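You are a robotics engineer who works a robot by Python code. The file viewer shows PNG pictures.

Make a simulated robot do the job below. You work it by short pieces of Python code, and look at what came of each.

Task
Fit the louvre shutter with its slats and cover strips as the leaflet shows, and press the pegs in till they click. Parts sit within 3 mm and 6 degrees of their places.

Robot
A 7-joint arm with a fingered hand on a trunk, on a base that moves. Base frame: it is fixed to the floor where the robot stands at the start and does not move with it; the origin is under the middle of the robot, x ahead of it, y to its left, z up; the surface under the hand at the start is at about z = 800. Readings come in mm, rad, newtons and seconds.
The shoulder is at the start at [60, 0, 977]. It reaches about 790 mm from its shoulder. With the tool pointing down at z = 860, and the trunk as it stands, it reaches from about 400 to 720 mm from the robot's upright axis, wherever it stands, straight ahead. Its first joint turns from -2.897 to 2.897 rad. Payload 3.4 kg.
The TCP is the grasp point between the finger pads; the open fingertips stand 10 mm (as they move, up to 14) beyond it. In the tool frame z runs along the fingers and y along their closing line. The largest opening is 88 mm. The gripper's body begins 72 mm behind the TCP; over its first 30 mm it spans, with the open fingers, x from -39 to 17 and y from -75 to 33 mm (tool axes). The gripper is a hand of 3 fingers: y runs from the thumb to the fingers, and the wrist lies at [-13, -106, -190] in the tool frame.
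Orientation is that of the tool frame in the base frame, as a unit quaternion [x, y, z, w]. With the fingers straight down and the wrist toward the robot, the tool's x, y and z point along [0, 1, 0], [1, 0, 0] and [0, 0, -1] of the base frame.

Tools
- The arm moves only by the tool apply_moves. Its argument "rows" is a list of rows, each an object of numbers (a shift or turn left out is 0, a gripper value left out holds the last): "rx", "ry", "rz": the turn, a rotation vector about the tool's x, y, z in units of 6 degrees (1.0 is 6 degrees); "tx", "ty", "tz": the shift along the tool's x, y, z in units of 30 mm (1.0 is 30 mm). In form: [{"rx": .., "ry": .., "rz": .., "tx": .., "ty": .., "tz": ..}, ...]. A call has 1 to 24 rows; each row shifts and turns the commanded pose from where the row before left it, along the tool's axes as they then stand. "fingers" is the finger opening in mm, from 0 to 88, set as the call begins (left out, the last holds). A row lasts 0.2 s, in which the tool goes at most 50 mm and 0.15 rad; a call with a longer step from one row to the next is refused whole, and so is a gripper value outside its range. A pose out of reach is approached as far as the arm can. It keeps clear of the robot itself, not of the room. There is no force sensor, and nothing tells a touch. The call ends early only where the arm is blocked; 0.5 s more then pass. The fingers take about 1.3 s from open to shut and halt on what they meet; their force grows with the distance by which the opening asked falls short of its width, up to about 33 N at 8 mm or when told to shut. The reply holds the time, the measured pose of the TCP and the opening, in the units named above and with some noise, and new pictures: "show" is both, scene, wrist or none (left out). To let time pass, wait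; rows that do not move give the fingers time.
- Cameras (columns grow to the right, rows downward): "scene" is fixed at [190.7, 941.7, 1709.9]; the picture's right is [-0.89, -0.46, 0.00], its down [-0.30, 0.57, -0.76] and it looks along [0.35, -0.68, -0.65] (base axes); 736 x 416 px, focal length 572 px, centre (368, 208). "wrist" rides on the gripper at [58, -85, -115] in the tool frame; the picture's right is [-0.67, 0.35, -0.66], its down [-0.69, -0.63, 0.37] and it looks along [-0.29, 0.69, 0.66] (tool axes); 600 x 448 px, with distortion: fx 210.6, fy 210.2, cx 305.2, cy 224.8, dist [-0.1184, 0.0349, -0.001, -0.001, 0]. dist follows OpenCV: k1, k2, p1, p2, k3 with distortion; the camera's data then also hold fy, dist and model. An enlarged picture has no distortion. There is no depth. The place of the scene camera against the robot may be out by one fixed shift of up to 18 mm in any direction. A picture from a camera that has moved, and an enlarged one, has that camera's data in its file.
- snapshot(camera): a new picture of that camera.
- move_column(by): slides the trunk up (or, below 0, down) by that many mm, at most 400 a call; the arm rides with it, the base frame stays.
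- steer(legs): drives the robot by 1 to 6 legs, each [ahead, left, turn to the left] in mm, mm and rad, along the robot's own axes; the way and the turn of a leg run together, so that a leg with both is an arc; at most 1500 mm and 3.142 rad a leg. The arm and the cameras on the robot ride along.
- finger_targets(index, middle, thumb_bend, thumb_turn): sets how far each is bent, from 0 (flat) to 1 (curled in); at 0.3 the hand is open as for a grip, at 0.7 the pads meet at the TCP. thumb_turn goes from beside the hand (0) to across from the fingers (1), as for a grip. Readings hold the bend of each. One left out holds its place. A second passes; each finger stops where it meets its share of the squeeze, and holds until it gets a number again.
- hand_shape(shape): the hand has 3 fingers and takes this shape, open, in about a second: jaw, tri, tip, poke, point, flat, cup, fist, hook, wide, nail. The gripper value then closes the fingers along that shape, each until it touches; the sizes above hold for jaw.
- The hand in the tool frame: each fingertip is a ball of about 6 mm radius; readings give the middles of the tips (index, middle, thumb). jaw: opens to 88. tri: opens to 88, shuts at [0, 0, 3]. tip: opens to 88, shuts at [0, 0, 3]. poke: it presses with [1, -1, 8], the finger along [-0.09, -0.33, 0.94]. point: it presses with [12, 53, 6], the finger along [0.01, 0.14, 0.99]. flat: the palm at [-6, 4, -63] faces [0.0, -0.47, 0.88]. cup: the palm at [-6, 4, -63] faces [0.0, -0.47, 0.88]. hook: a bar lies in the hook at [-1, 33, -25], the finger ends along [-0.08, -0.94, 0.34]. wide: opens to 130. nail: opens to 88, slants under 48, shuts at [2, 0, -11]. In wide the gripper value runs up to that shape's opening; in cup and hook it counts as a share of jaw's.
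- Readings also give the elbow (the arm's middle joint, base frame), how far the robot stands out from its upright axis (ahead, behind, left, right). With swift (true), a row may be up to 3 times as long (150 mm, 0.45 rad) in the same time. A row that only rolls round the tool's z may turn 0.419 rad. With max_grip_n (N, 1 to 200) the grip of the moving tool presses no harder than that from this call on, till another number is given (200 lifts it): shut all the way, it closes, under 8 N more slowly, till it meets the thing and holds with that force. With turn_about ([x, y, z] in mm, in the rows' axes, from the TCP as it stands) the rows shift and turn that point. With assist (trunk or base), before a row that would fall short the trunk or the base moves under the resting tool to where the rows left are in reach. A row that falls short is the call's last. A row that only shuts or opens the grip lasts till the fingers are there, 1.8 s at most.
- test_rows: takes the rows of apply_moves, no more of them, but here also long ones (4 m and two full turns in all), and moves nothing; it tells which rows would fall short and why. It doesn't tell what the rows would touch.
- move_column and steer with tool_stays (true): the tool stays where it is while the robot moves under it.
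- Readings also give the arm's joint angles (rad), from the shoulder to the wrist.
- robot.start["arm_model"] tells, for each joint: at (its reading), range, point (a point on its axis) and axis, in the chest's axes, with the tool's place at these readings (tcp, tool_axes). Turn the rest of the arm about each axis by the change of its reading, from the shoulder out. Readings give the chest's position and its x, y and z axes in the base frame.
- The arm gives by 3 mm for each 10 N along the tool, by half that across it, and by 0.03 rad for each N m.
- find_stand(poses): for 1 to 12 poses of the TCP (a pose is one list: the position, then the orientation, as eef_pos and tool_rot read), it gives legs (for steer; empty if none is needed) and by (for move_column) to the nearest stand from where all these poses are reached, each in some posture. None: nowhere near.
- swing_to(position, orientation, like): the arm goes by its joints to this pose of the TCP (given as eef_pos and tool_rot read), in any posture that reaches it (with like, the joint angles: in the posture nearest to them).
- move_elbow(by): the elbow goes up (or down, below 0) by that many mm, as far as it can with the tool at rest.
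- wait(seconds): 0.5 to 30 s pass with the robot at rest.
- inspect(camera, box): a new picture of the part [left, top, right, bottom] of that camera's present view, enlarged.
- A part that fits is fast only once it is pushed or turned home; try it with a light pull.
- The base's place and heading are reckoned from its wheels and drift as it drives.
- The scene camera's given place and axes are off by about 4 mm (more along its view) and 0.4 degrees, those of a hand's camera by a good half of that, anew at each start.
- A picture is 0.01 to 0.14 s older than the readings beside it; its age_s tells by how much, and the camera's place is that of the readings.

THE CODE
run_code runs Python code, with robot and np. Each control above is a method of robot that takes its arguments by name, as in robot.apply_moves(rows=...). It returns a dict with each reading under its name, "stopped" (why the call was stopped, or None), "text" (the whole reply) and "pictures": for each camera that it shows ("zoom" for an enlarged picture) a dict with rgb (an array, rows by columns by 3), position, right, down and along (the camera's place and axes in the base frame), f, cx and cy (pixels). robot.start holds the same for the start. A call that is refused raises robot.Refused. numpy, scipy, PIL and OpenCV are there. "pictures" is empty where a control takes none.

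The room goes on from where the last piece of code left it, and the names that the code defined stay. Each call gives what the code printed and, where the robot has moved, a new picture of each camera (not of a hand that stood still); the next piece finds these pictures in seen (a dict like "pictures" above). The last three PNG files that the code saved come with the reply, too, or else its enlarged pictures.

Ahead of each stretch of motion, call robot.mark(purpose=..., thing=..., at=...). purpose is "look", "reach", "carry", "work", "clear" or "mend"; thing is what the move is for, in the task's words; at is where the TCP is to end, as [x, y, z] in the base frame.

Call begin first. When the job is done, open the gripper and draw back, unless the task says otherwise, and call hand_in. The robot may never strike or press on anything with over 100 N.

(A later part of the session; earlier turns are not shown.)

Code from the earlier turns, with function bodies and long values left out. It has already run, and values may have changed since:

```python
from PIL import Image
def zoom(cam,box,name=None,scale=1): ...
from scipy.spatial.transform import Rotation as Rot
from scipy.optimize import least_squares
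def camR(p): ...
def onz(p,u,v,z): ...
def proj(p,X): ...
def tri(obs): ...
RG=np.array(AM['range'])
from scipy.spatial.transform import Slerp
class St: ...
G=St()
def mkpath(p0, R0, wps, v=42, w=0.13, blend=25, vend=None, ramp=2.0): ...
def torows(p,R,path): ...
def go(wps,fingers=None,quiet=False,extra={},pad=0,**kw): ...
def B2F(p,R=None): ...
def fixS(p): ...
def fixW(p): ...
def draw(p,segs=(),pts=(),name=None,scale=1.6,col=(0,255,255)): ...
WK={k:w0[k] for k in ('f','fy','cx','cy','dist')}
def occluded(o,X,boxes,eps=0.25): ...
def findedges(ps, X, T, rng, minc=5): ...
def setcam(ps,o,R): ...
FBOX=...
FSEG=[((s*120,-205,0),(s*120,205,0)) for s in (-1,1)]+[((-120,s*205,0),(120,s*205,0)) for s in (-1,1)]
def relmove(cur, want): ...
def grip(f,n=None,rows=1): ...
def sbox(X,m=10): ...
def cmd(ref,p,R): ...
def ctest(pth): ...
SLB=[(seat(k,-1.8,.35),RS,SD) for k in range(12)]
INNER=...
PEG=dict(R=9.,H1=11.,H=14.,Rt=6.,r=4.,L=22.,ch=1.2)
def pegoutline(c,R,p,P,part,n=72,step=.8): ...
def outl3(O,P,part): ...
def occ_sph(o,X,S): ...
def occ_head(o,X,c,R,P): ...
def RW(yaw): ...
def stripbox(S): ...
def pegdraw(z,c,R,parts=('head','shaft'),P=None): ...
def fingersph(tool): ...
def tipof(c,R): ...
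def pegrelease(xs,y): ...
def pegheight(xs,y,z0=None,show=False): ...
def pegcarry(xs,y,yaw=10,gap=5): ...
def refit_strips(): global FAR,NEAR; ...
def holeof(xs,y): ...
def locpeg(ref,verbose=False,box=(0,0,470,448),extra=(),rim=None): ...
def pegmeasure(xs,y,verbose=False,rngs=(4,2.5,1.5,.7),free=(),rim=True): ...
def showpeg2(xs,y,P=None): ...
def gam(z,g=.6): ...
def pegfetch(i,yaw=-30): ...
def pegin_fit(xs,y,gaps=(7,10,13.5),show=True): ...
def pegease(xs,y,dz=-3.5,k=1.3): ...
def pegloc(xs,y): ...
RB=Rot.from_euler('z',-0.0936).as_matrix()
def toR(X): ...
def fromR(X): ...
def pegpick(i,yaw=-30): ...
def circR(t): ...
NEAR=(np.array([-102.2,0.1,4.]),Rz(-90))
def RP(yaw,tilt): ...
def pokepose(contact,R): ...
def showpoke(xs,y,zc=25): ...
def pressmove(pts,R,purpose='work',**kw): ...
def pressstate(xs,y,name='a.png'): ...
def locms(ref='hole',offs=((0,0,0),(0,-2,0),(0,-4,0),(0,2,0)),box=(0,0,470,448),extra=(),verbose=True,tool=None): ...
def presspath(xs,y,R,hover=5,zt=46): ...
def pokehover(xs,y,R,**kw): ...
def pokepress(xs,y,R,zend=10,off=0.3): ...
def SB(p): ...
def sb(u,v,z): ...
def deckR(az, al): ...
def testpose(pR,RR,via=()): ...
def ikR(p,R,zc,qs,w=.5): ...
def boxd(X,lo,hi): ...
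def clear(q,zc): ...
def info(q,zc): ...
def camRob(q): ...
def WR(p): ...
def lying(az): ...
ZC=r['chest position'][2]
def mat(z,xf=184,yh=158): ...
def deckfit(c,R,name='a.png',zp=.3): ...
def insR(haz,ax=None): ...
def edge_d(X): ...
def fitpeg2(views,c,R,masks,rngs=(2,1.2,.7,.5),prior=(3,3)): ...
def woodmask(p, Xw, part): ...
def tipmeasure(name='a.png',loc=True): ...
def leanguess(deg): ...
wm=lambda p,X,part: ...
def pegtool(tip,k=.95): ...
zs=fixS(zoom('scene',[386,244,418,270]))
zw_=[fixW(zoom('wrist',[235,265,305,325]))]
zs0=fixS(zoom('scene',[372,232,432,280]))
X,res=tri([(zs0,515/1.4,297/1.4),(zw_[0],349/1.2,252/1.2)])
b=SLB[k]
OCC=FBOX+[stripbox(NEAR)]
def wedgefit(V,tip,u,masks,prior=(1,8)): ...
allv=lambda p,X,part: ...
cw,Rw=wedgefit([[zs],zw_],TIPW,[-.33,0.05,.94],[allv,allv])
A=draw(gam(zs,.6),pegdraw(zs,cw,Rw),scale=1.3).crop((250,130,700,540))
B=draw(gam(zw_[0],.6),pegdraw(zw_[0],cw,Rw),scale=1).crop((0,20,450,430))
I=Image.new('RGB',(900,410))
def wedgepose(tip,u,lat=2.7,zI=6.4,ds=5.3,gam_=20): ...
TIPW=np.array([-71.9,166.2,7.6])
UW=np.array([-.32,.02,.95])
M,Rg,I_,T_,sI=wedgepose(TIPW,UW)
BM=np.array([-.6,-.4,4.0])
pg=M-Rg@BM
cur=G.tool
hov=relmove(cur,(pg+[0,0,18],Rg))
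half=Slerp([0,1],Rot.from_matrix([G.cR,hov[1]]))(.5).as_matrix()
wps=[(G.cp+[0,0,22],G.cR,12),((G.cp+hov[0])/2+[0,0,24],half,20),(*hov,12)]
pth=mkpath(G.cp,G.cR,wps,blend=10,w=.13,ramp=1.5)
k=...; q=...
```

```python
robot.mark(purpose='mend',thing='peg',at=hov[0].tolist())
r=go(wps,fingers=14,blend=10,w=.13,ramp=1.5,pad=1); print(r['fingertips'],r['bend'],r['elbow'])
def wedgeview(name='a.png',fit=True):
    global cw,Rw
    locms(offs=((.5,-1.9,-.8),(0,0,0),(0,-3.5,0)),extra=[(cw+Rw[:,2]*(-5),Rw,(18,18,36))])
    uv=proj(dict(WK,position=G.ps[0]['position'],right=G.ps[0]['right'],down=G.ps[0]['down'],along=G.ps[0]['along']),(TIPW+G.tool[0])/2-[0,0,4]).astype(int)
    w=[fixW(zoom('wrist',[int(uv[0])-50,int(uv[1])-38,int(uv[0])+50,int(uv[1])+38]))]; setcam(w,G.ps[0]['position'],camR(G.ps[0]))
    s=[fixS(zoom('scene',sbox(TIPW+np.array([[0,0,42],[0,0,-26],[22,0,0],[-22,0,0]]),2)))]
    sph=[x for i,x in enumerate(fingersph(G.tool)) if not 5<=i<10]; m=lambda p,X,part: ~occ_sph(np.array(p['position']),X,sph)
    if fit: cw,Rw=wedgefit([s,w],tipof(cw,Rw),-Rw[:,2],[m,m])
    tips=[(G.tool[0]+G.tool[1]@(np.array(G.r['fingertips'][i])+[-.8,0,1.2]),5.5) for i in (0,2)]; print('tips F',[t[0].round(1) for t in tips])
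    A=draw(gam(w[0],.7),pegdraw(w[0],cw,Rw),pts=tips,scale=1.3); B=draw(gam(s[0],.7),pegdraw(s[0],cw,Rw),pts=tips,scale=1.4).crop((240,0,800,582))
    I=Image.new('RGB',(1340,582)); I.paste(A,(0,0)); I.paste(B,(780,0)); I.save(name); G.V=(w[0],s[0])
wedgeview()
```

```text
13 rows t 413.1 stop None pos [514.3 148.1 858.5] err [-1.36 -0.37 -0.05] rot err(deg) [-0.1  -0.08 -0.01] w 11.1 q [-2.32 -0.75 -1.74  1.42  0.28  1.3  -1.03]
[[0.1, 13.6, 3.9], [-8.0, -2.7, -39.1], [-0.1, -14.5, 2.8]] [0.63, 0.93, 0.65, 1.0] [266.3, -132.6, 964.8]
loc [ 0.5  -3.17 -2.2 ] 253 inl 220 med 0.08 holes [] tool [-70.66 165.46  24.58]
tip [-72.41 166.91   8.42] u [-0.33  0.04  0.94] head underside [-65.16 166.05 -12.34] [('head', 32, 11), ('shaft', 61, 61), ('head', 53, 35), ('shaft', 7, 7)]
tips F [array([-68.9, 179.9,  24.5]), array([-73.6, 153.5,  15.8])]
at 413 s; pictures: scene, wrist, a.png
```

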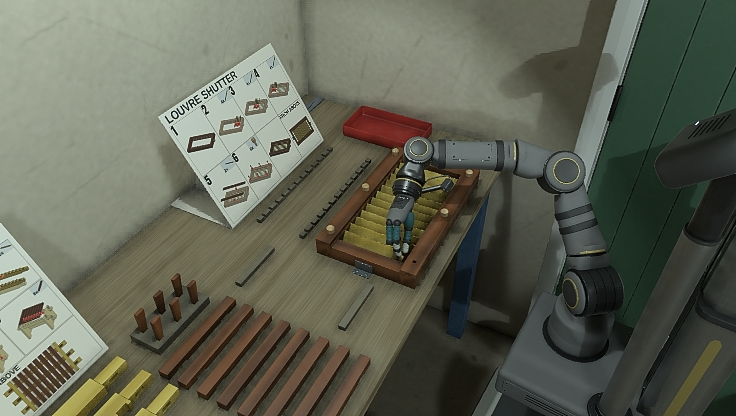

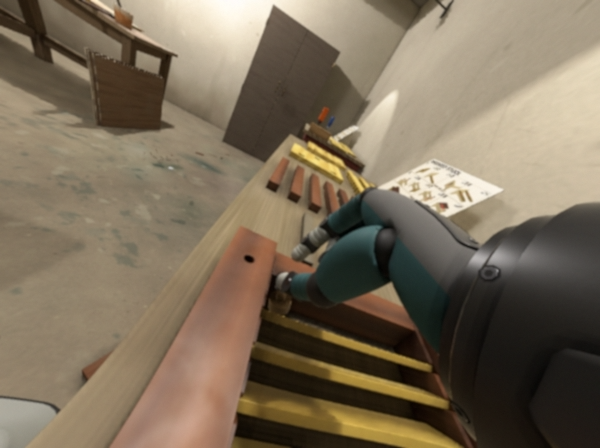

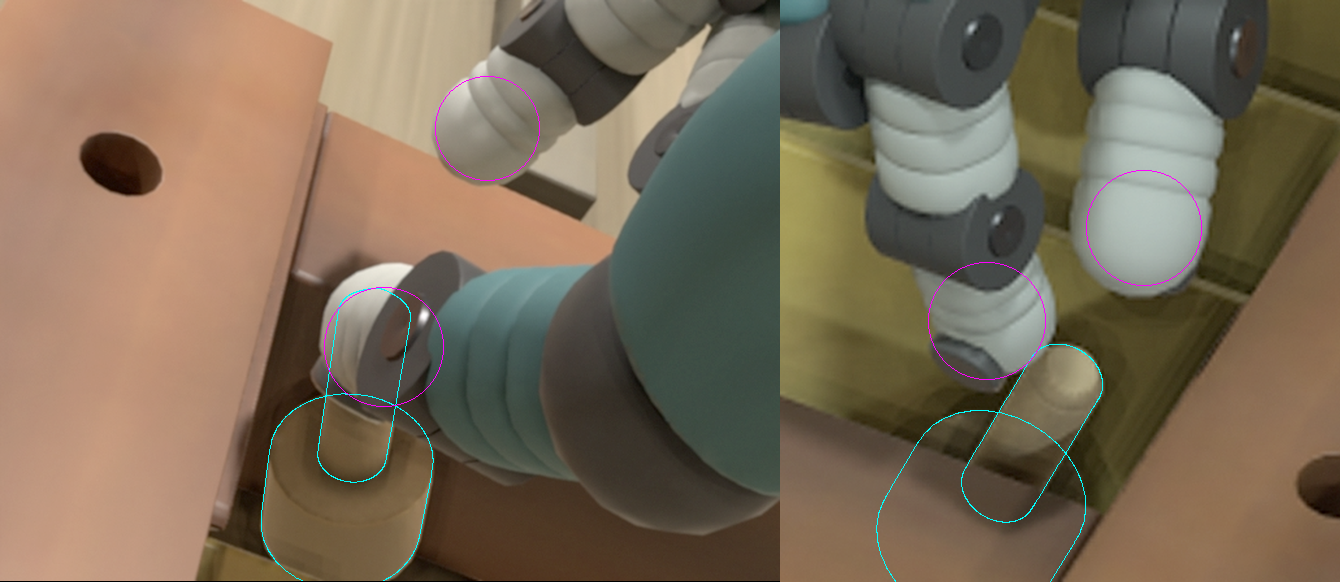

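```python
w,s=G.V
Ic,r1=tri([(w,487/1.3,130/1.3),(s,(995-540)/1.4,322/1.4)]); Tc,r2=tri([(w,388/1.3,331/1.3),(s,(1141-540)/1.4,229/1.4)])
It,Tt=[G.tool[1].T@(x-G.tool[0]) for x in (Ic,Tc)]; print(Ic,r1,Tc,r2,'in tool',It,Tt,np.linalg.norm(Ic-Tc))
# the peg's tip from this scene view and the constraint that the head touches the rail
print(tipof(cw,Rw),cw)
```

```text
[-69.27 179.51  24.45] [np.float64(0.3483752299470877), np.float64(0.34837522994710207)] [-73.72 154.7   16.72] [np.float64(0.009179189027752633), np.float64(0.009179189027756579)] in tool [-0.38 13.18  5.06] [ -0.38 -13.15   3.7 ] 26.359666672863163
[-72.41 166.91   8.42] [-65.16 166.05 -12.34]
at 413 s; pictures: none, as the robot has not moved
```

```python
PC=np.array([-.38,.4,4.4]); MT=np.array([-70.65,166.3,3.5])
a=relmove(G.tool,(MT-Rg@PC,Rg)); robot.mark(purpose='mend',thing='peg',at=a[0].tolist())
r=go([(a[0]+[0,0,9],a[1],6),(*a,3)],blend=2,ramp=1,pad=1); print(r['fingertips'])
wedgeview(fit=False); print('pinch centre - target',G.tool[0]+G.tool[1]@PC-MT,'index',G.tool[0]+G.tool[1]@It,'thumb',G.tool[0]+G.tool[1]@Tt)
```

```text
7 rows t 414.7 stop None pos [514.7 147.6 843.4] err [-1.73  0.28  2.04] rot err(deg) [ 0.26 -0.11  0.03] w 11.1 q [-2.32 -0.77 -1.75  1.45  0.27  1.28 -1.06]
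[[0.1, 13.6, 3.9], [-8.0, -2.7, -39.1], [-0.1, -14.5, 2.8]]
loc [ 1.14 -1.36 -0.88] 191 inl 174 med 0.1 holes [] tool [-68.47 164.81   9.32]
tips F [array([-66.7, 179.2,   9.2]), array([-71.4, 152.9,   0.6])]
pinch centre - target [1.41 0.51 1.94] index [-67.08 178.85   9.17] thumb [-71.53 154.04   1.48]
at 415 s; pictures: scene, wrist, a.png
```

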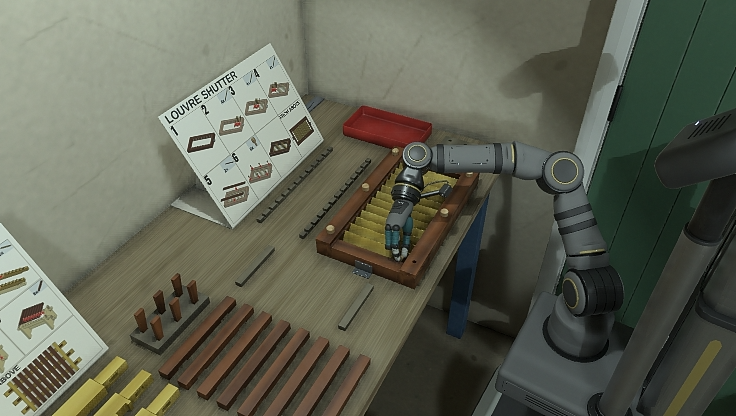

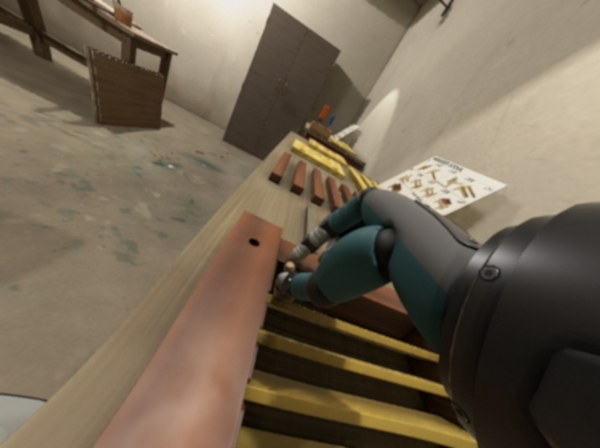

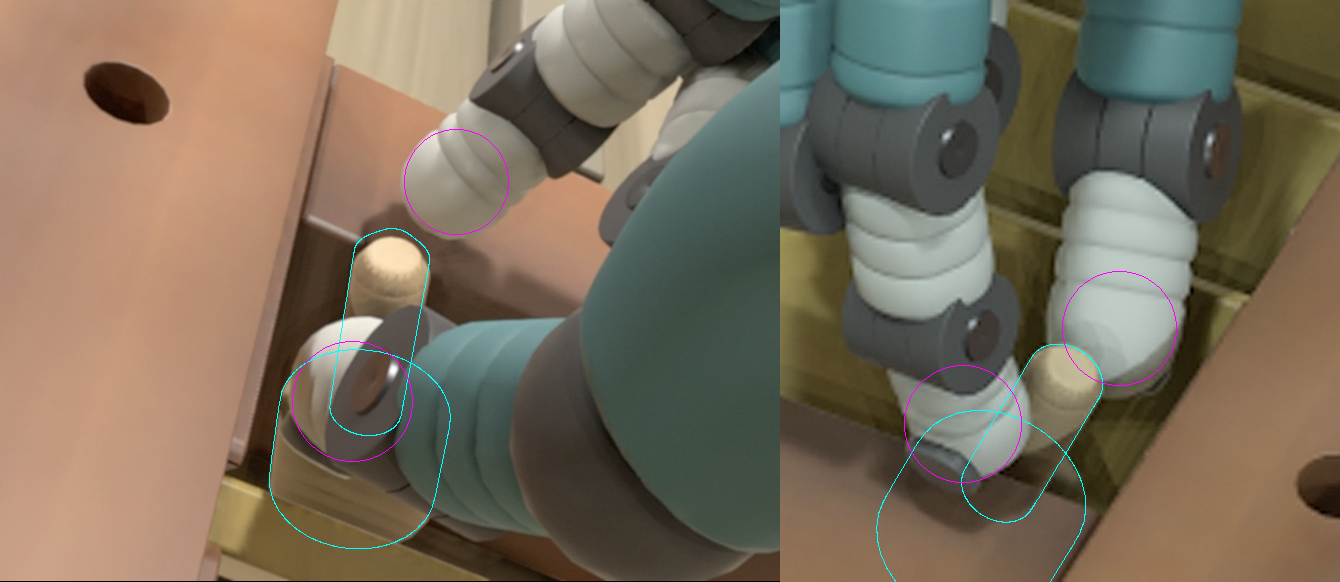

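```python
w,s=G.V; Xe,res=tri([(w,391/1.3,261/1.3),(s,(1068-540)/1.4,372/1.4)]); print('end face',Xe,res)
sM=(3.5-Xe[2])/UW[2]; MT=Xe+UW*sM; print(MT,sM)
e=G.tool[0]+G.tool[1]@PC-MT; print(e)
r=go([(G.cp-G.RF@e,G.cR,2)],ramp=1,pad=1); print(r['fingertips'])
wedgeview(fit=False); print('pinch centre - target',G.tool[0]+G.tool[1]@PC-MT,'index',G.tool[0]+G.tool[1]@It,'thumb',G.tool[0]+G.tool[1]@Tt)
```

```text
end face [-71.78 166.08   6.67] [np.float64(0.03791681661037633), np.float64(0.037916816610421886)]
[-70.71 166.02   3.5 ] -3.3334486360819975
[1.47 0.79 1.94]
4 rows t 415.5 stop None pos [514.3 146.3 841.7] err [-0.66 -0.24  2.28] rot err(deg) [ 0.26 -0.11  0.03] w 11.1 q [-2.31 -0.77 -1.75  1.46  0.27  1.27 -1.06]
[[0.1, 13.6, 3.9], [-8.0, -2.7, -39.1], [-0.1, -14.5, 2.8]]
loc [ 1.02 -2.15 -0.12] 181 inl 151 med 0.09 holes [] tool [-70.16 163.99   6.9 ]
tips F [array([-68.4, 178.4,   6.8]), array([-73.1, 152. ,  -1.8])]
pinch centre - target [-0.23 -0.03 -0.48] index [-68.79 178.04   6.75] thumb [-73.21 153.22  -0.94]
at 416 s; pictures: scene, wrist, a.png
```

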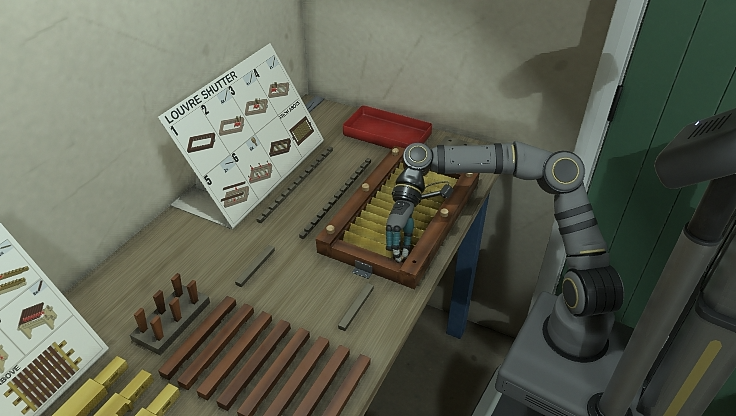

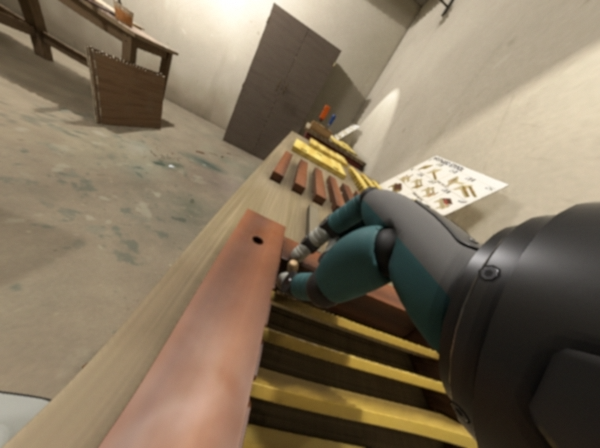

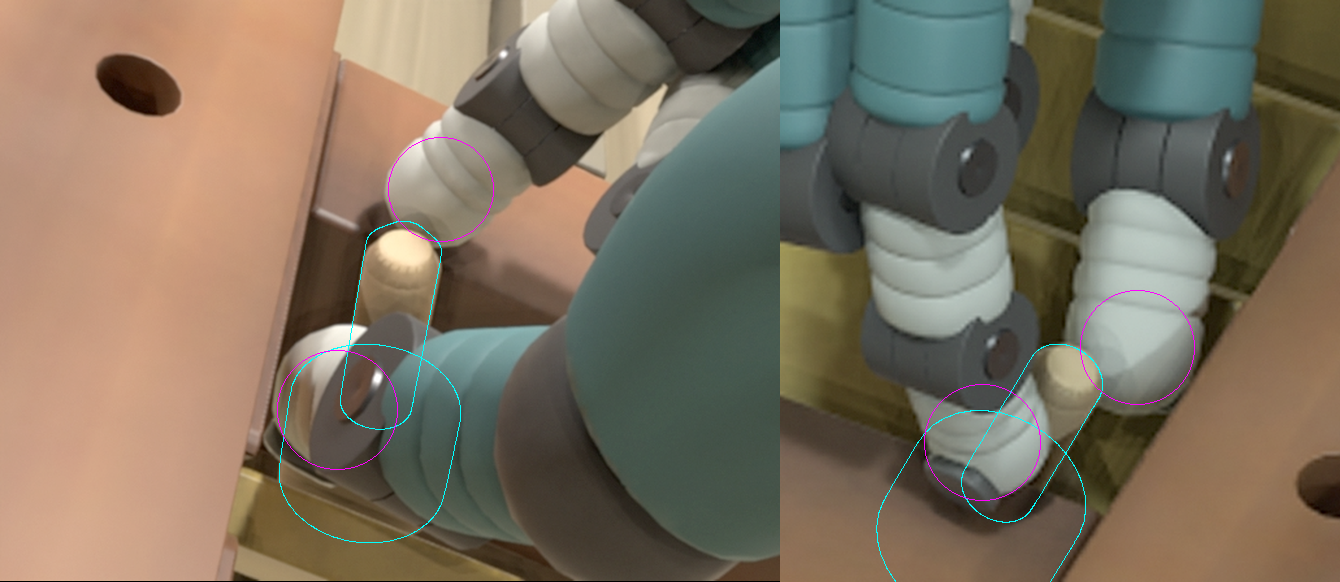

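```python
robot.mark(purpose='mend',thing='peg',at=G.cp.tolist())
grip(0,4,rows=2)
wedgeview(fit=False)
```

```text
t 416.7 stop None pos [514.5 146.  841.8] err [-0.46 -0.54  2.38] rot err(deg) [ 0.26 -0.11  0.03] w 0.0 q [-2.31 -0.77 -1.75  1.46  0.27  1.27 -1.06]
tips [[1.2, 4.8, 4.1], [-8.5, -2.1, -43.9], [0.9, -11.3, 2.7]] [0.66, 0.97, 0.69, 1.0]
loc [-0.02 -3.23 -3.7 ] 185 inl 150 med 0.05 holes [] tool [-70.15 164.51   6.04]
tips F [array([-71.1, 171. ,   3.2]), array([-73.4, 155.7,  -1.4])]
at 417 s; pictures: scene, wrist, a.png
```

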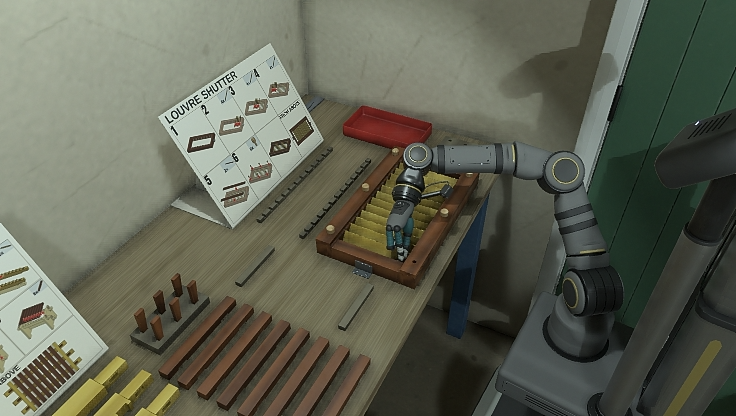

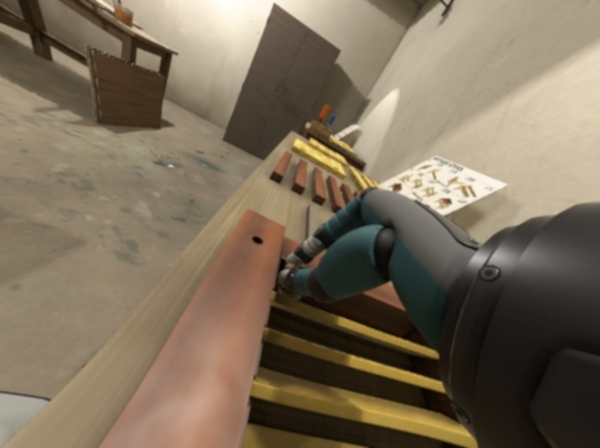

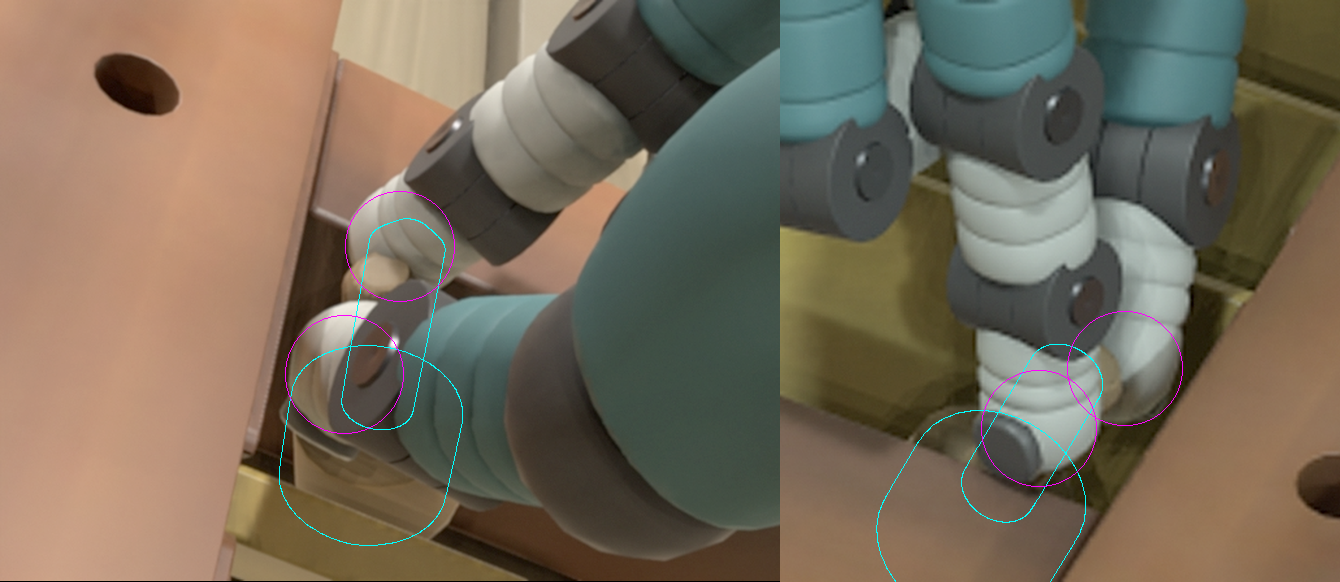

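```python
d=G.RF@np.array([-.1,-.15,1.])*14
robot.mark(purpose='mend',thing='peg',at=(G.cp+d).tolist())
r=go([(G.cp+d,G.cR,4)],ramp=1.2); print(r['fingertips'],r['bend'])
wedgeview(fit=False)
```

```text
5 rows t 418.1 stop None pos [513.5 144.4 855.1] err [-0.06 -0.03  1.68] rot err(deg) [ 0.26 -0.11  0.03] w 0.0 q [-2.31 -0.76 -1.73  1.44  0.28  1.3  -1.04]
[[1.2, 4.8, 4.1], [-8.2, -3.6, -44.3], [0.9, -11.3, 2.7]] [0.65, 0.97, 0.69, 1.0]
loc [ 2.04 -1.58 -1.72] 209 inl 192 med 0.07 holes [] tool [-71.48 162.18  20.45]
tips F [array([-72.4, 168.6,  17.5]), array([-74.7, 153.2,  13.2])]
at 418 s; pictures: scene, wrist, a.png
```

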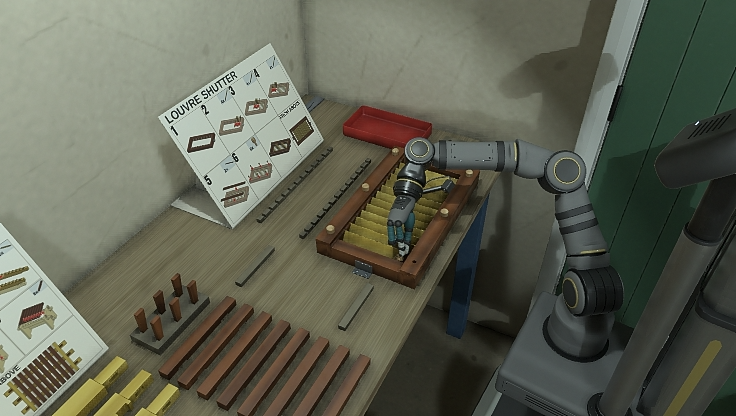

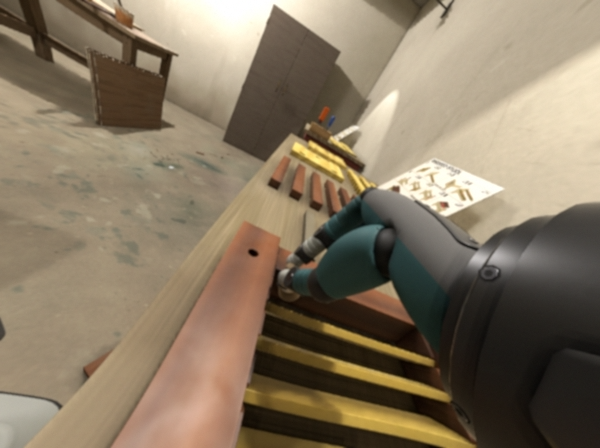

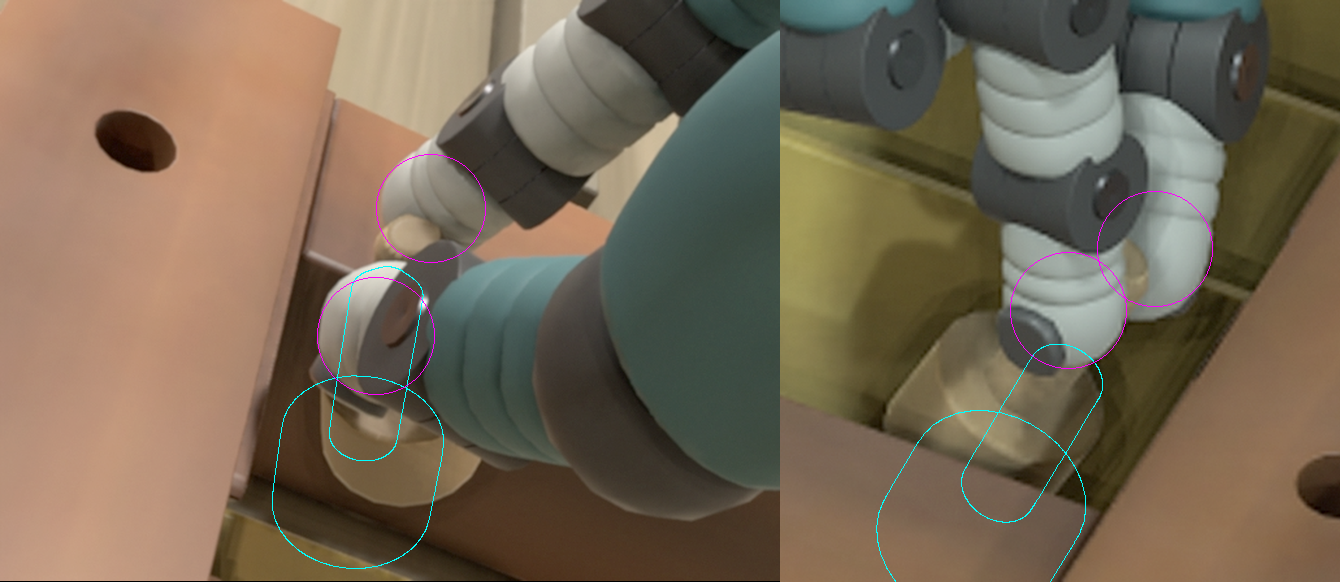

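```python
w,s=G.V; Xe=tri([(w,412/1.3,232/1.3),(s,(1112-540)/1.4,265/1.4)])[0]; print(Xe)
sph=[x for i,x in enumerate(fingersph(G.tool)) if not 5<=i<10]; m=lambda p,X,part: ~occ_sph(np.array(p['position']),X,sph)
cw,Rw=wedgefit([[s],[w]],np.array([-74.5,161,20.]),[-.45,-.15,.88],[m,m],prior=(1.5,8))
print('in tool: tip',G.tool[1].T@(tipof(cw,Rw)-G.tool[0]),'axis',G.tool[1].T@Rw[:,2])
A=draw(gam(w,.7),pegdraw(w,cw,Rw),scale=1.); B=draw(gam(s,.7),pegdraw(s,cw,Rw),scale=1.).crop((170,0,570,416))
I=Image.new('RGB',(1000,448)); I.paste(A,(0,0)); I.paste(B,(600,0)); I.save('a.png')
z=fixS(zoom('scene',[200,210,440,380]))
segs=[(np.array([x,210,-34.]),np.array([x,410,-34.])) for x in range(-150,201,50)]+[(np.array([-150,y,-34.]),np.array([200,y,-34.])) for y in range(210,411,50)]
draw(z,segs,name='b.png',scale=1.5)
```

```text
[-74.36 162.46  18.8 ]
tip [-74.83 161.37  20.23] u [-0.4  -0.13  0.91] head underside [-65.97 164.19   0.29] [('head', 49, 0), ('shaft', 20, 8), ('head', 35, 4), ('shaft', 9, 6)]
in tool: tip [ 3.03 -1.43  0.81] axis [-0.66 -0.11  0.74]
at 418 s; pictures: a.png, b.png
```

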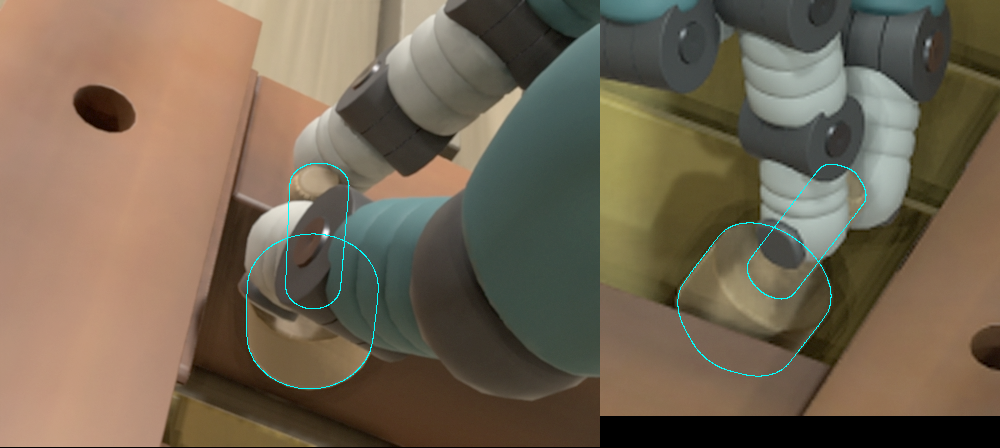

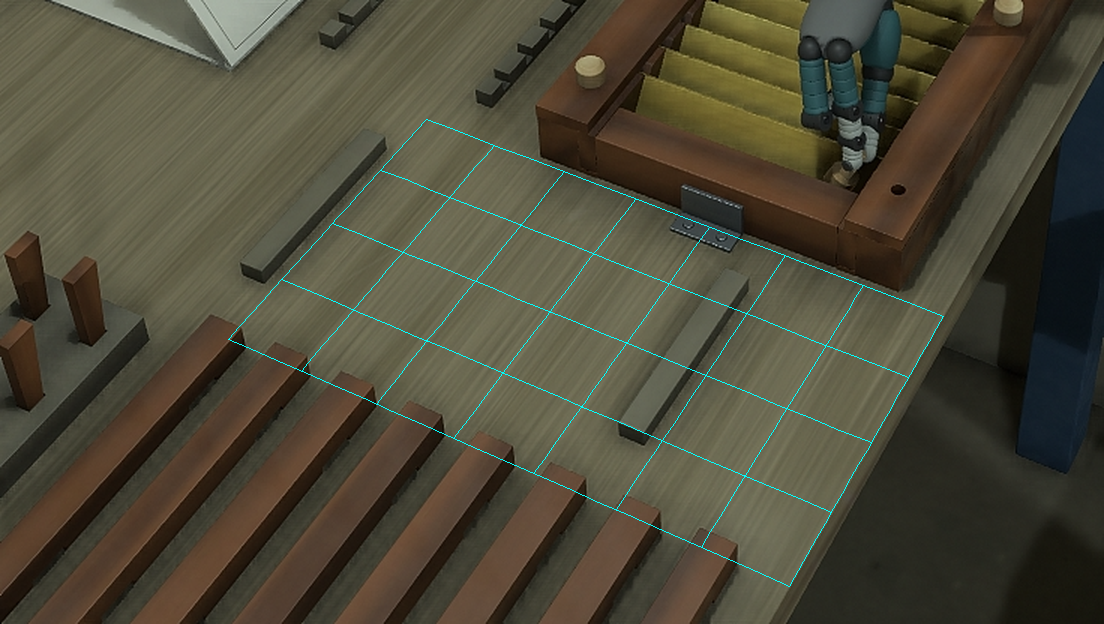

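```python
qn=np.array(G.r['joint angles'])
def layR(yaw,tilt): return RW(yaw)@Rot.from_euler('y',tilt,degrees=True).as_matrix()
print(layR(0,-25).round(2))
def simpath(pth,q,zc=None):
    zc=zc or ZC; em=0; Q=[]
    for p_,R_ in pth:
        q,e,P_=ikR(toR(p_),RB.T@R_,zc,q,w=2); em=max(em,e); Q.append(q)
    Q=np.array(Q); return q,em,fromR(P_[3]).round(),np.minimum(Q-RG[:,0],RG[:,1]-Q).min(0).round(2)
for x,y in ((15,275),(35,270),(35,300),(60,270),(-85,270)):
    for yaw in (0,25,50,75):
        R=layR(yaw,-25); a=cmd('hole',[x,y,-16],R); hi=cmd('hole',[x,y,50],R)
        pth=mkpath(G.cp,G.cR,[(G.cp+[0,0,30],G.cR),hi,a],w=.2); print((x,y),yaw,*simpath(pth,qn))
```

```text
[[-0.    1.    0.  ]
 [ 0.91  0.   -0.42]
 [-0.42  0.   -0.91]]
(15, 275) 0 [-2.84 -0.77 -1.57  1.58 -1.55  1.4   1.05] 75.0 [310. -47. 965.] [0.02 0.7  0.47 0.99 1.31 0.61 1.95]
(15, 275) 25 [-2.84 -0.79 -1.57  1.57 -1.54  1.24  0.7 ] 39.1 [313. -49. 961.] [0.02 0.68 0.53 1.   1.32 0.69 1.98]
(15, 275) 50 [-2.84 -0.83 -1.57  1.49 -1.4   1.08  0.23] 9.8 [320. -51. 953.] [0.02 0.64 0.59 1.07 1.46 0.69 1.98]
(15, 275) 75 [-2.82 -0.57 -1.9   1.46 -0.57  0.74 -0.62] 0.1 [280. -41. 990.] [0.02 0.72 0.6  1.11 2.29 0.69 1.98]
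(35, 270) 0 [-2.84 -0.82 -1.57  1.55 -1.6   1.39  1.02] 78.6 [317. -51. 956.] [0.02 0.65 0.5  1.02 1.26 0.62 1.98]
(35, 270) 25 [-2.84 -0.83 -1.57  1.53 -1.58  1.22  0.66] 43.1 [321. -52. 952.] [0.02 0.63 0.49 1.04 1.28 0.69 1.98]
(35, 270) 50 [-2.84 -0.87 -1.57  1.45 -1.42  1.07  0.19] 14.7 [327. -54. 945.] [0.02 0.59 0.55 1.12 1.44 0.69 1.98]
(35, 270) 75 [-2.8  -0.8  -1.69  1.37 -0.91  0.87 -0.5 ] 0.3 [316. -59. 955.] [0.02 0.66 0.63 1.13 1.95 0.69 1.98]
(35, 300) 0 [-2.84 -0.8  -1.57  1.57 -1.59  1.33  1.06] 96.3 [315. -49. 959.] [0.02 0.67 0.52 0.99 1.27 0.68 1.94]
(35, 300) 25 [-2.84 -0.82 -1.57  1.56 -1.59  1.16  0.71] 60.8 [319. -51. 954.] [0.02 0.64 0.56 1.01 1.28 0.69 1.98]
(35, 300) 50 [-2.84 -0.87 -1.57  1.5  -1.45  1.    0.25] 31.1 [325. -54. 946.] [0.02 0.6  0.59 1.07 1.41 0.69 1.98]
(35, 300) 75 [-2.84 -0.93 -1.57  1.38 -1.14  0.92 -0.37] 15.3 [335. -58. 933.] [0.02 0.54 0.59 1.13 1.72 0.69 1.98]
(60, 270) 0 [-2.84 -0.87 -1.57  1.51 -1.66  1.36  0.99] 87.2 [326. -54. 946.] [0.02 0.6  0.5  1.06 1.2  0.65 1.98]
(60, 270) 25 [-2.84 -0.89 -1.57  1.49 -1.63  1.19  0.62] 52.1 [329. -55. 942.] [0.02 0.58 0.51 1.08 1.23 0.69 1.98]
(60, 270) 50 [-2.84 -0.92 -1.57  1.41 -1.46  1.04  0.14] 24.0 [334. -57. 935.] [0.02 0.54 0.57 1.14 1.41 0.69 1.98]
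(60, 270) 75 [-2.84 -0.98 -1.57  1.27 -1.12  0.97 -0.5 ] 11.2 [342. -61. 923.] [0.02 0.49 0.58 1.06 1.74 0.68 1.98]
(-85, 270) 0 [-1.72  0.48 -1.01  1.42 -0.33  1.2   0.67] 0 [151. 129. 999.] [0.55 0.72 0.84 0.92 2.52 0.69 1.98]
(-85, 270) 25 [-1.83  0.2  -1.    1.68 -0.51  0.9   0.45] 0 [ 146.   63. 1029.] [0.55 0.72 0.84 0.88 2.35 0.69 1.98]
(-85, 270) 50 [-1.82 -0.04 -0.97  1.84 -0.5   0.66  0.02] 0 [ 156.    4. 1038.] [0.55 0.72 0.84 0.72 2.36 0.69 1.98]
(-85, 270) 75 [-1.95 -0.16 -1.19  1.88 -0.06  0.58 -0.79] 0 [ 168.  -29. 1036.] [0.55 0.72 0.83 0.69 2.59 0.69 1.98]
at 418 s; pictures: none, as the robot has not moved
```

```python
cur=G.tool; LAY=np.array([30,290,-34.])
for yaw in (15,25,35):
    Rl=layR(yaw,-24); sl=Slerp([0,1],Rot.from_matrix([cur[1],Rl]))
    W=[(cur[0]+[0,-2,22],cur[1],8),(np.array([-70,175,54.]),sl(.12).as_matrix(),14),(np.array([-62,220,54.]),sl(.8).as_matrix(),20),(LAY+[-25,-15,70],Rl,24),(LAY+[0,0,30],Rl,12)]
    wps=[(*relmove(cur,(p,R)),v) for p,R,v in W]; pth=mkpath(G.cp,G.cR,wps,blend=[6,12,20,14],w=.12,ramp=1.5); print(yaw,len(pth),*simpath(pth,qn))
    if yaw==25: keep=(wps,pth,Rl)
wps,pth,Rl=keep; ctest(pth)
```

```text
15 22 [-1.27  0.76 -0.95  0.95  0.09  1.1   0.15] 0 [229. 159. 952.] [0.54 0.71 0.83 0.92 2.55 0.67 1.97]
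25 21 [-1.32  0.68 -0.97  1.1   0.15  0.96 -0.05] 0 [216. 150. 967.] [0.54 0.71 0.83 0.96 2.57 0.67 1.97]
35 20 [-1.35  0.62 -0.99  1.2   0.27  0.86 -0.29] 0 [208. 140. 978.] [0.54 0.71 0.83 0.96 2.58 0.67 1.97]
every row is in reach
fingertips at the last pose, as now bent (base frame): [[619.0, 273.0, 826.0], [608.0, 281.0, 875.0], [605.0, 266.0, 828.0]]
at 418 s; pictures: scene, wrist
```

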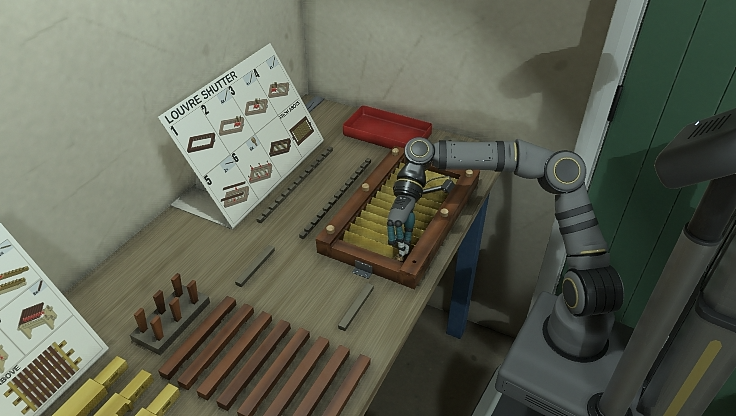

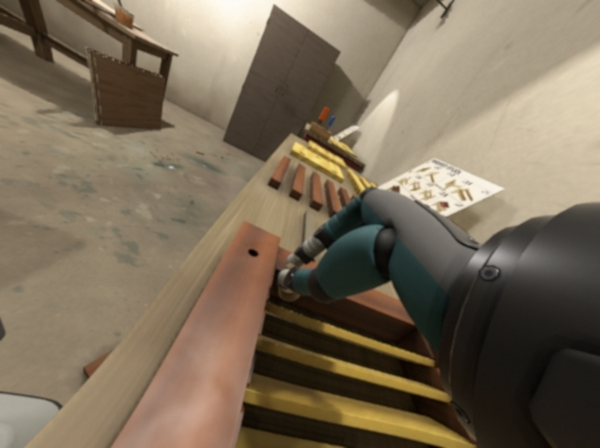

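```python
LAY=np.array([25,322,-34.]); Rl=layR(25,-24); sl=Slerp([0,1],Rot.from_matrix([cur[1],Rl]))
W=[(cur[0]+[0,-2,22],cur[1],8),(np.array([-70,175,54.]),sl(.12).as_matrix(),14),(np.array([-62,222,54.]),sl(.8).as_matrix(),20),(LAY+[-25,-25,66],Rl,26),(LAY+[0,0,30],Rl,12)]
wps=[(*relmove(cur,(p,R)),v) for p,R,v in W]; kw=dict(blend=[6,12,20,14],w=.12,ramp=1.5); pth=mkpath(G.cp,G.cR,wps,**kw); res=simpath(pth,qn); print(len(pth),*res)
t=robot.test_rows(rows=torows(G.cp,G.cR,pth[:24]))['text']; print(t[:100])
if res[1]<.5 and t.startswith('every'):
    robot.mark(purpose='mend',thing='peg',at=wps[-1][0].tolist())
    r=go(wps,**kw); print(r['fingertips'],r['bend'],r['elbow'])
s=fixS(zoom('scene',sbox(LAY+np.array([[0,0,70],[0,0,-10],[45,0,0],[-45,0,0],[0,-45,0]]),2))); w=zoom('wrist',[240,225,350,307])
I=Image.new('RGB',(1336,448)); I.paste(Image.fromarray(w['rgb']),(0,0)); I.paste(Image.fromarray(s['rgb']),(600,0)); I.save('a.png')
```

```text
21 [-1.3   0.76 -0.95  0.95  0.18  1.04  0.01] 0 [225. 162. 952.] [0.54 0.71 0.83 0.92 2.57 0.67 1.97]
every row is in reach
fingertips at the last pose, as now bent (base frame): [[615.0, 305.0, 826.0],
21 rows t 422.8 stop None pos [609.9 303.9 831.2] err [-0.63 -0.07  2.16] rot err(deg) [-0.   -0.13 -0.07] w 0.0 q [-1.28  0.74 -0.9   0.96  0.12  1.03  0.02]
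[[1.0, 4.7, 2.9], [-8.0, -3.0, -41.8], [-0.1, -3.6, 3.5]] [0.67, 0.95, 0.7, 1.0] [225.4, 157.6, 953.0]
at 423 s; pictures: scene, wrist, a.png
```

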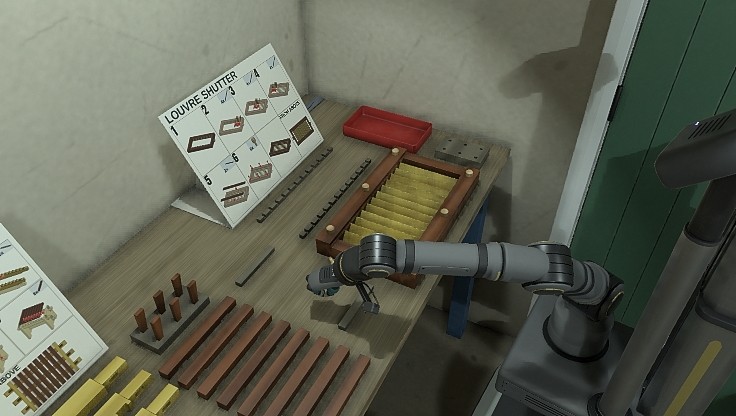

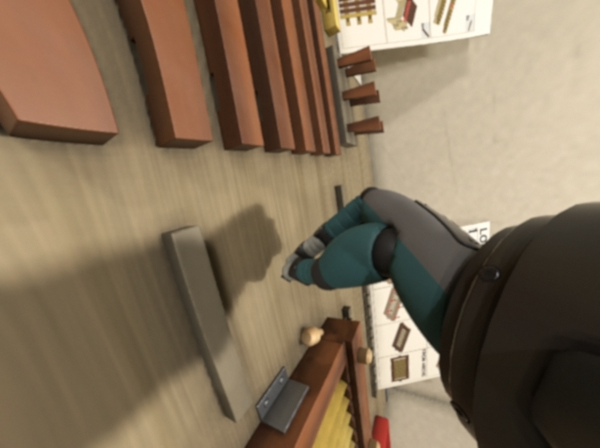

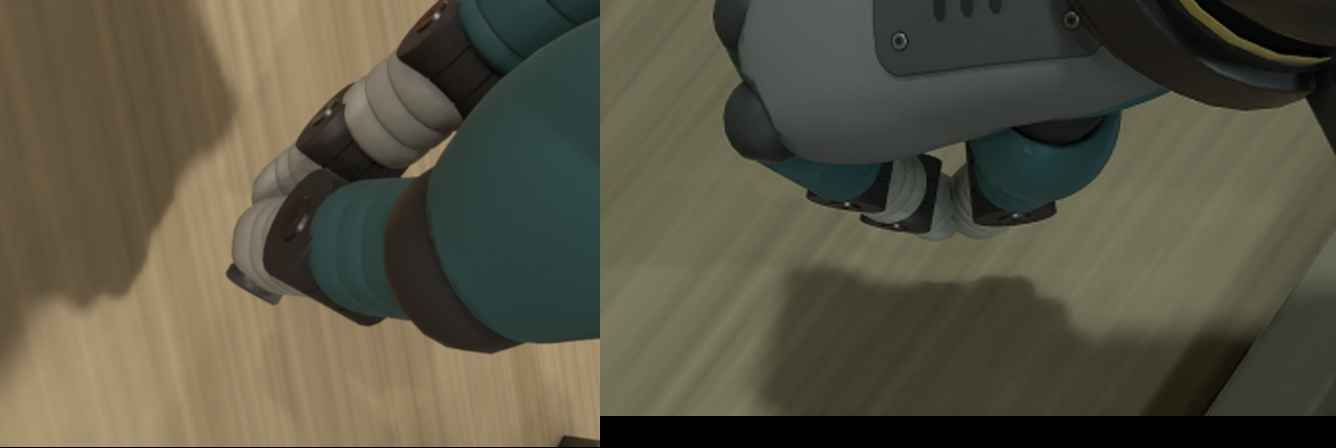

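```python
locms(offs=((.5,-1.9,-.8),(0,0,0),(0,-3.5,0),(0,2,0)),verbose=2)
w=[fixW(zoom('wrist',[265,300,365,376]))]; setcam(w,G.ps[0]['position'],camR(G.ps[0]))
print(onz(w[0],277,218,-25)); draw(w[0],FSEG,name='a.png',scale=1.6)
z=zoom('scene',[300,230,380,290],'b.png',1.2)
```

```text
(0.5, -1.9, -0.8) cam [ 4.52 -1.63 -0.99] [-0.05  0.15 -0.46] n 229 inl 218 med 0.1 holes []
(0, 0, 0) cam [ 4.72 -3.3  -1.67] [-0.05  0.15 -0.46] n 230 inl 216 med 0.1 holes []
(0, -3.5, 0) cam [ 5.36  0.06 -1.84] [-0.07  0.17 -0.52] n 229 inl 215 med 0.09 holes []
(0, 2, 0) cam [ 4.77 -5.98 -1.87] [-0.03  0.12 -0.38] n 229 inl 210 med 0.09 holes []
loc [ 5.02 -3.53 -1.79] 229 inl 218 med 0.1 holes [] tool [ 27.05 320.66  -4.11]
[ 60.  221.8 -25. ]
at 425 s; pictures: a.png, b.png
```

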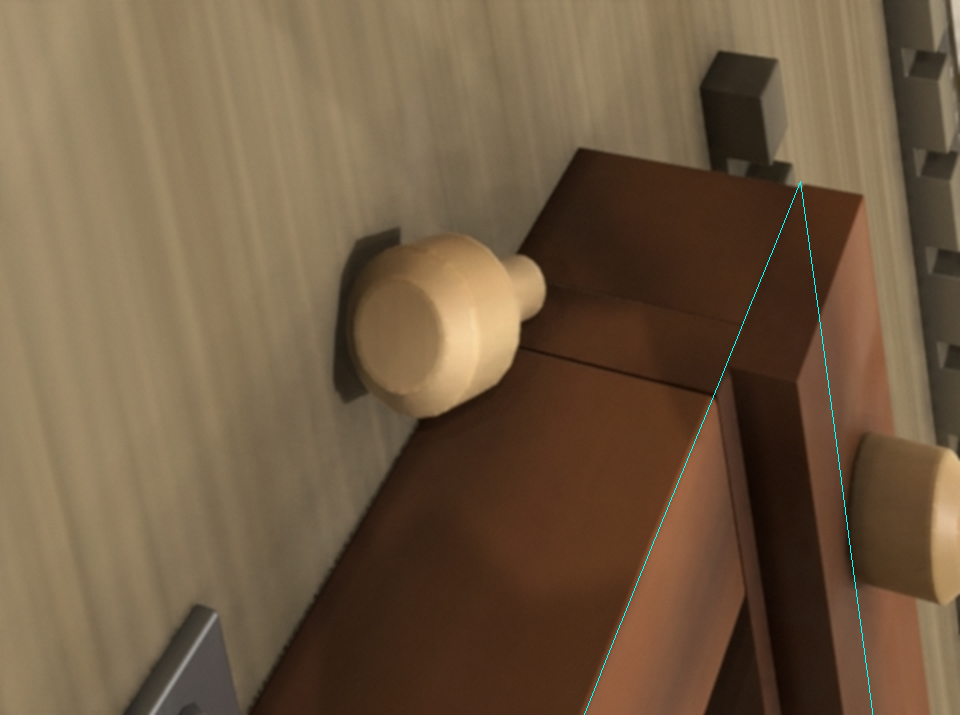

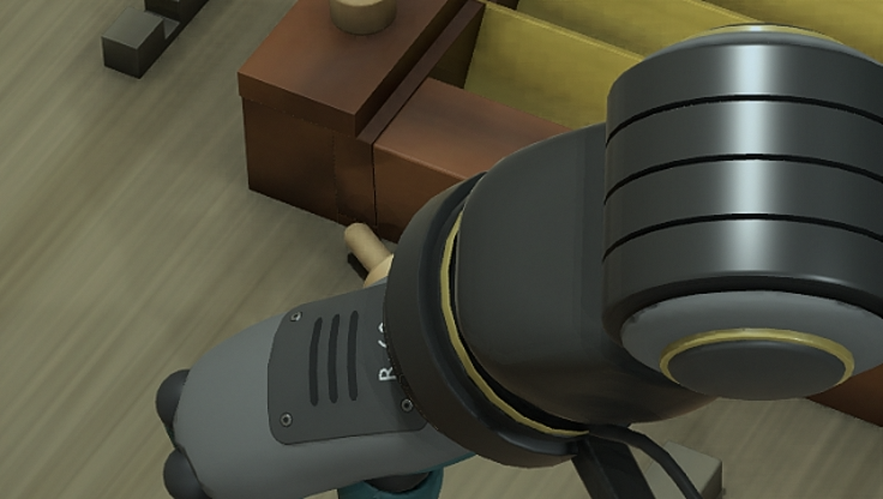

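```python
s=[fixS(zoom('scene',[320,245,352,275]))]; w=[fixW(zoom('wrist',[265,300,365,376]))]; setcam(w,G.ps[0]['position'],camR(G.ps[0]))
ht=onz(w[0],398/1.6,335/1.6,-25); tp=onz(w[0],530/1.6,287/1.6,-25); zs0=fixS(zoom('scene',[300,230,380,290])); tp2=onz(zs0,353/1.2,232/1.2,-25); print(ht,tp,tp2)
az=np.degrees(np.arctan2(*(tp2-ht)[1::-1])); print(az,np.linalg.norm(tp2-ht))
def tanmask(p,X,part): return woodmask(p,X,part)
def fitlying(V,c,R,masks):
    P=PEG; x=np.zeros(4); az0=np.degrees(np.arctan2(-R[1,2],-R[0,2]))
    def un(x): return c+x[:3],lying(az0+x[3])
    for rng in (3,2,1.2,.7):
        cc,RR=un(x); D=[]
        for ps,mk in zip(V,masks):
            o=np.array(ps[0]['position'])
            for part in ('head','shaft'):
                O=pegoutline(cc,RR,ps[0],P,part); X_,T=outl3(O,P,part); Xw=X_@RR.T+cc; v=mk(ps[0],Xw,part)
                if part=='shaft': v&=~occ_head(o,Xw,cc,RR,P)&(X_[:,2]<-1)
                if not v.any(): continue
                E=findedges(ps,Xw[v],(T@RR.T)[v],rng,minc=6)
                if len(E): D.append((o,camR(ps[0]),O[v][E[:,0].astype(int)],E,part))
        def f(x,sep=False):
            cc,RR=un(x); out=[]
            for o,Rc,O,E,part in D:
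                q=(outl3(O,P,part)[0]@RR.T+cc-o)@Rc; out.append(((q[:,:2]/q[:,2:]-E[:,1:3])*E[:,3:5]).sum(1)*q[:,2])
            return out if sep else np.concatenate(out+[x[:2]*.03,[(cc[2]+25)*.3,x[3]*.02]])
        x=least_squares(f,x,loss='cauchy',f_scale=max(rng*.2,.12)).x
    cc,RR=un(x); print('underside',cc,'head centre',cc+RR[:,2]*5.2,'az',az0+x[3],[(d[4],len(r),int(np.sum(abs(r)<.3))) for d,r in zip(D,f(x,True))]); return cc,RR
PEG['L']=21.5
cl,Rl_=fitlying([w,s],ht-lying(az)[:,2]*13.8,lying(az),[allv,tanmask])
A=draw(w[0],pegdraw(w[0],cl,Rl_),scale=1); B=draw(gam(s[0],.7),pegdraw(s[0],cl,Rl_),scale=1)
I=Image.new('RGB',(1336,448)); I.paste(A,(0,0)); I.paste(B,(600,0)); I.save('a.png')
```

```text
[ 51.55 230.91 -25.  ] [ 82.42 212.   -25.  ] [ 81.26 214.28 -25.  ]
-29.2285716624986 34.054414505399706
underside [ 63.48 223.82 -25.33] head centre [ 59.   226.46 -25.33] az -30.5321344746641 [('head', 95, 77), ('shaft', 41, 39), ('head', 13, 8), ('shaft', 72, 43)]
at 425 s; pictures: a.png
```

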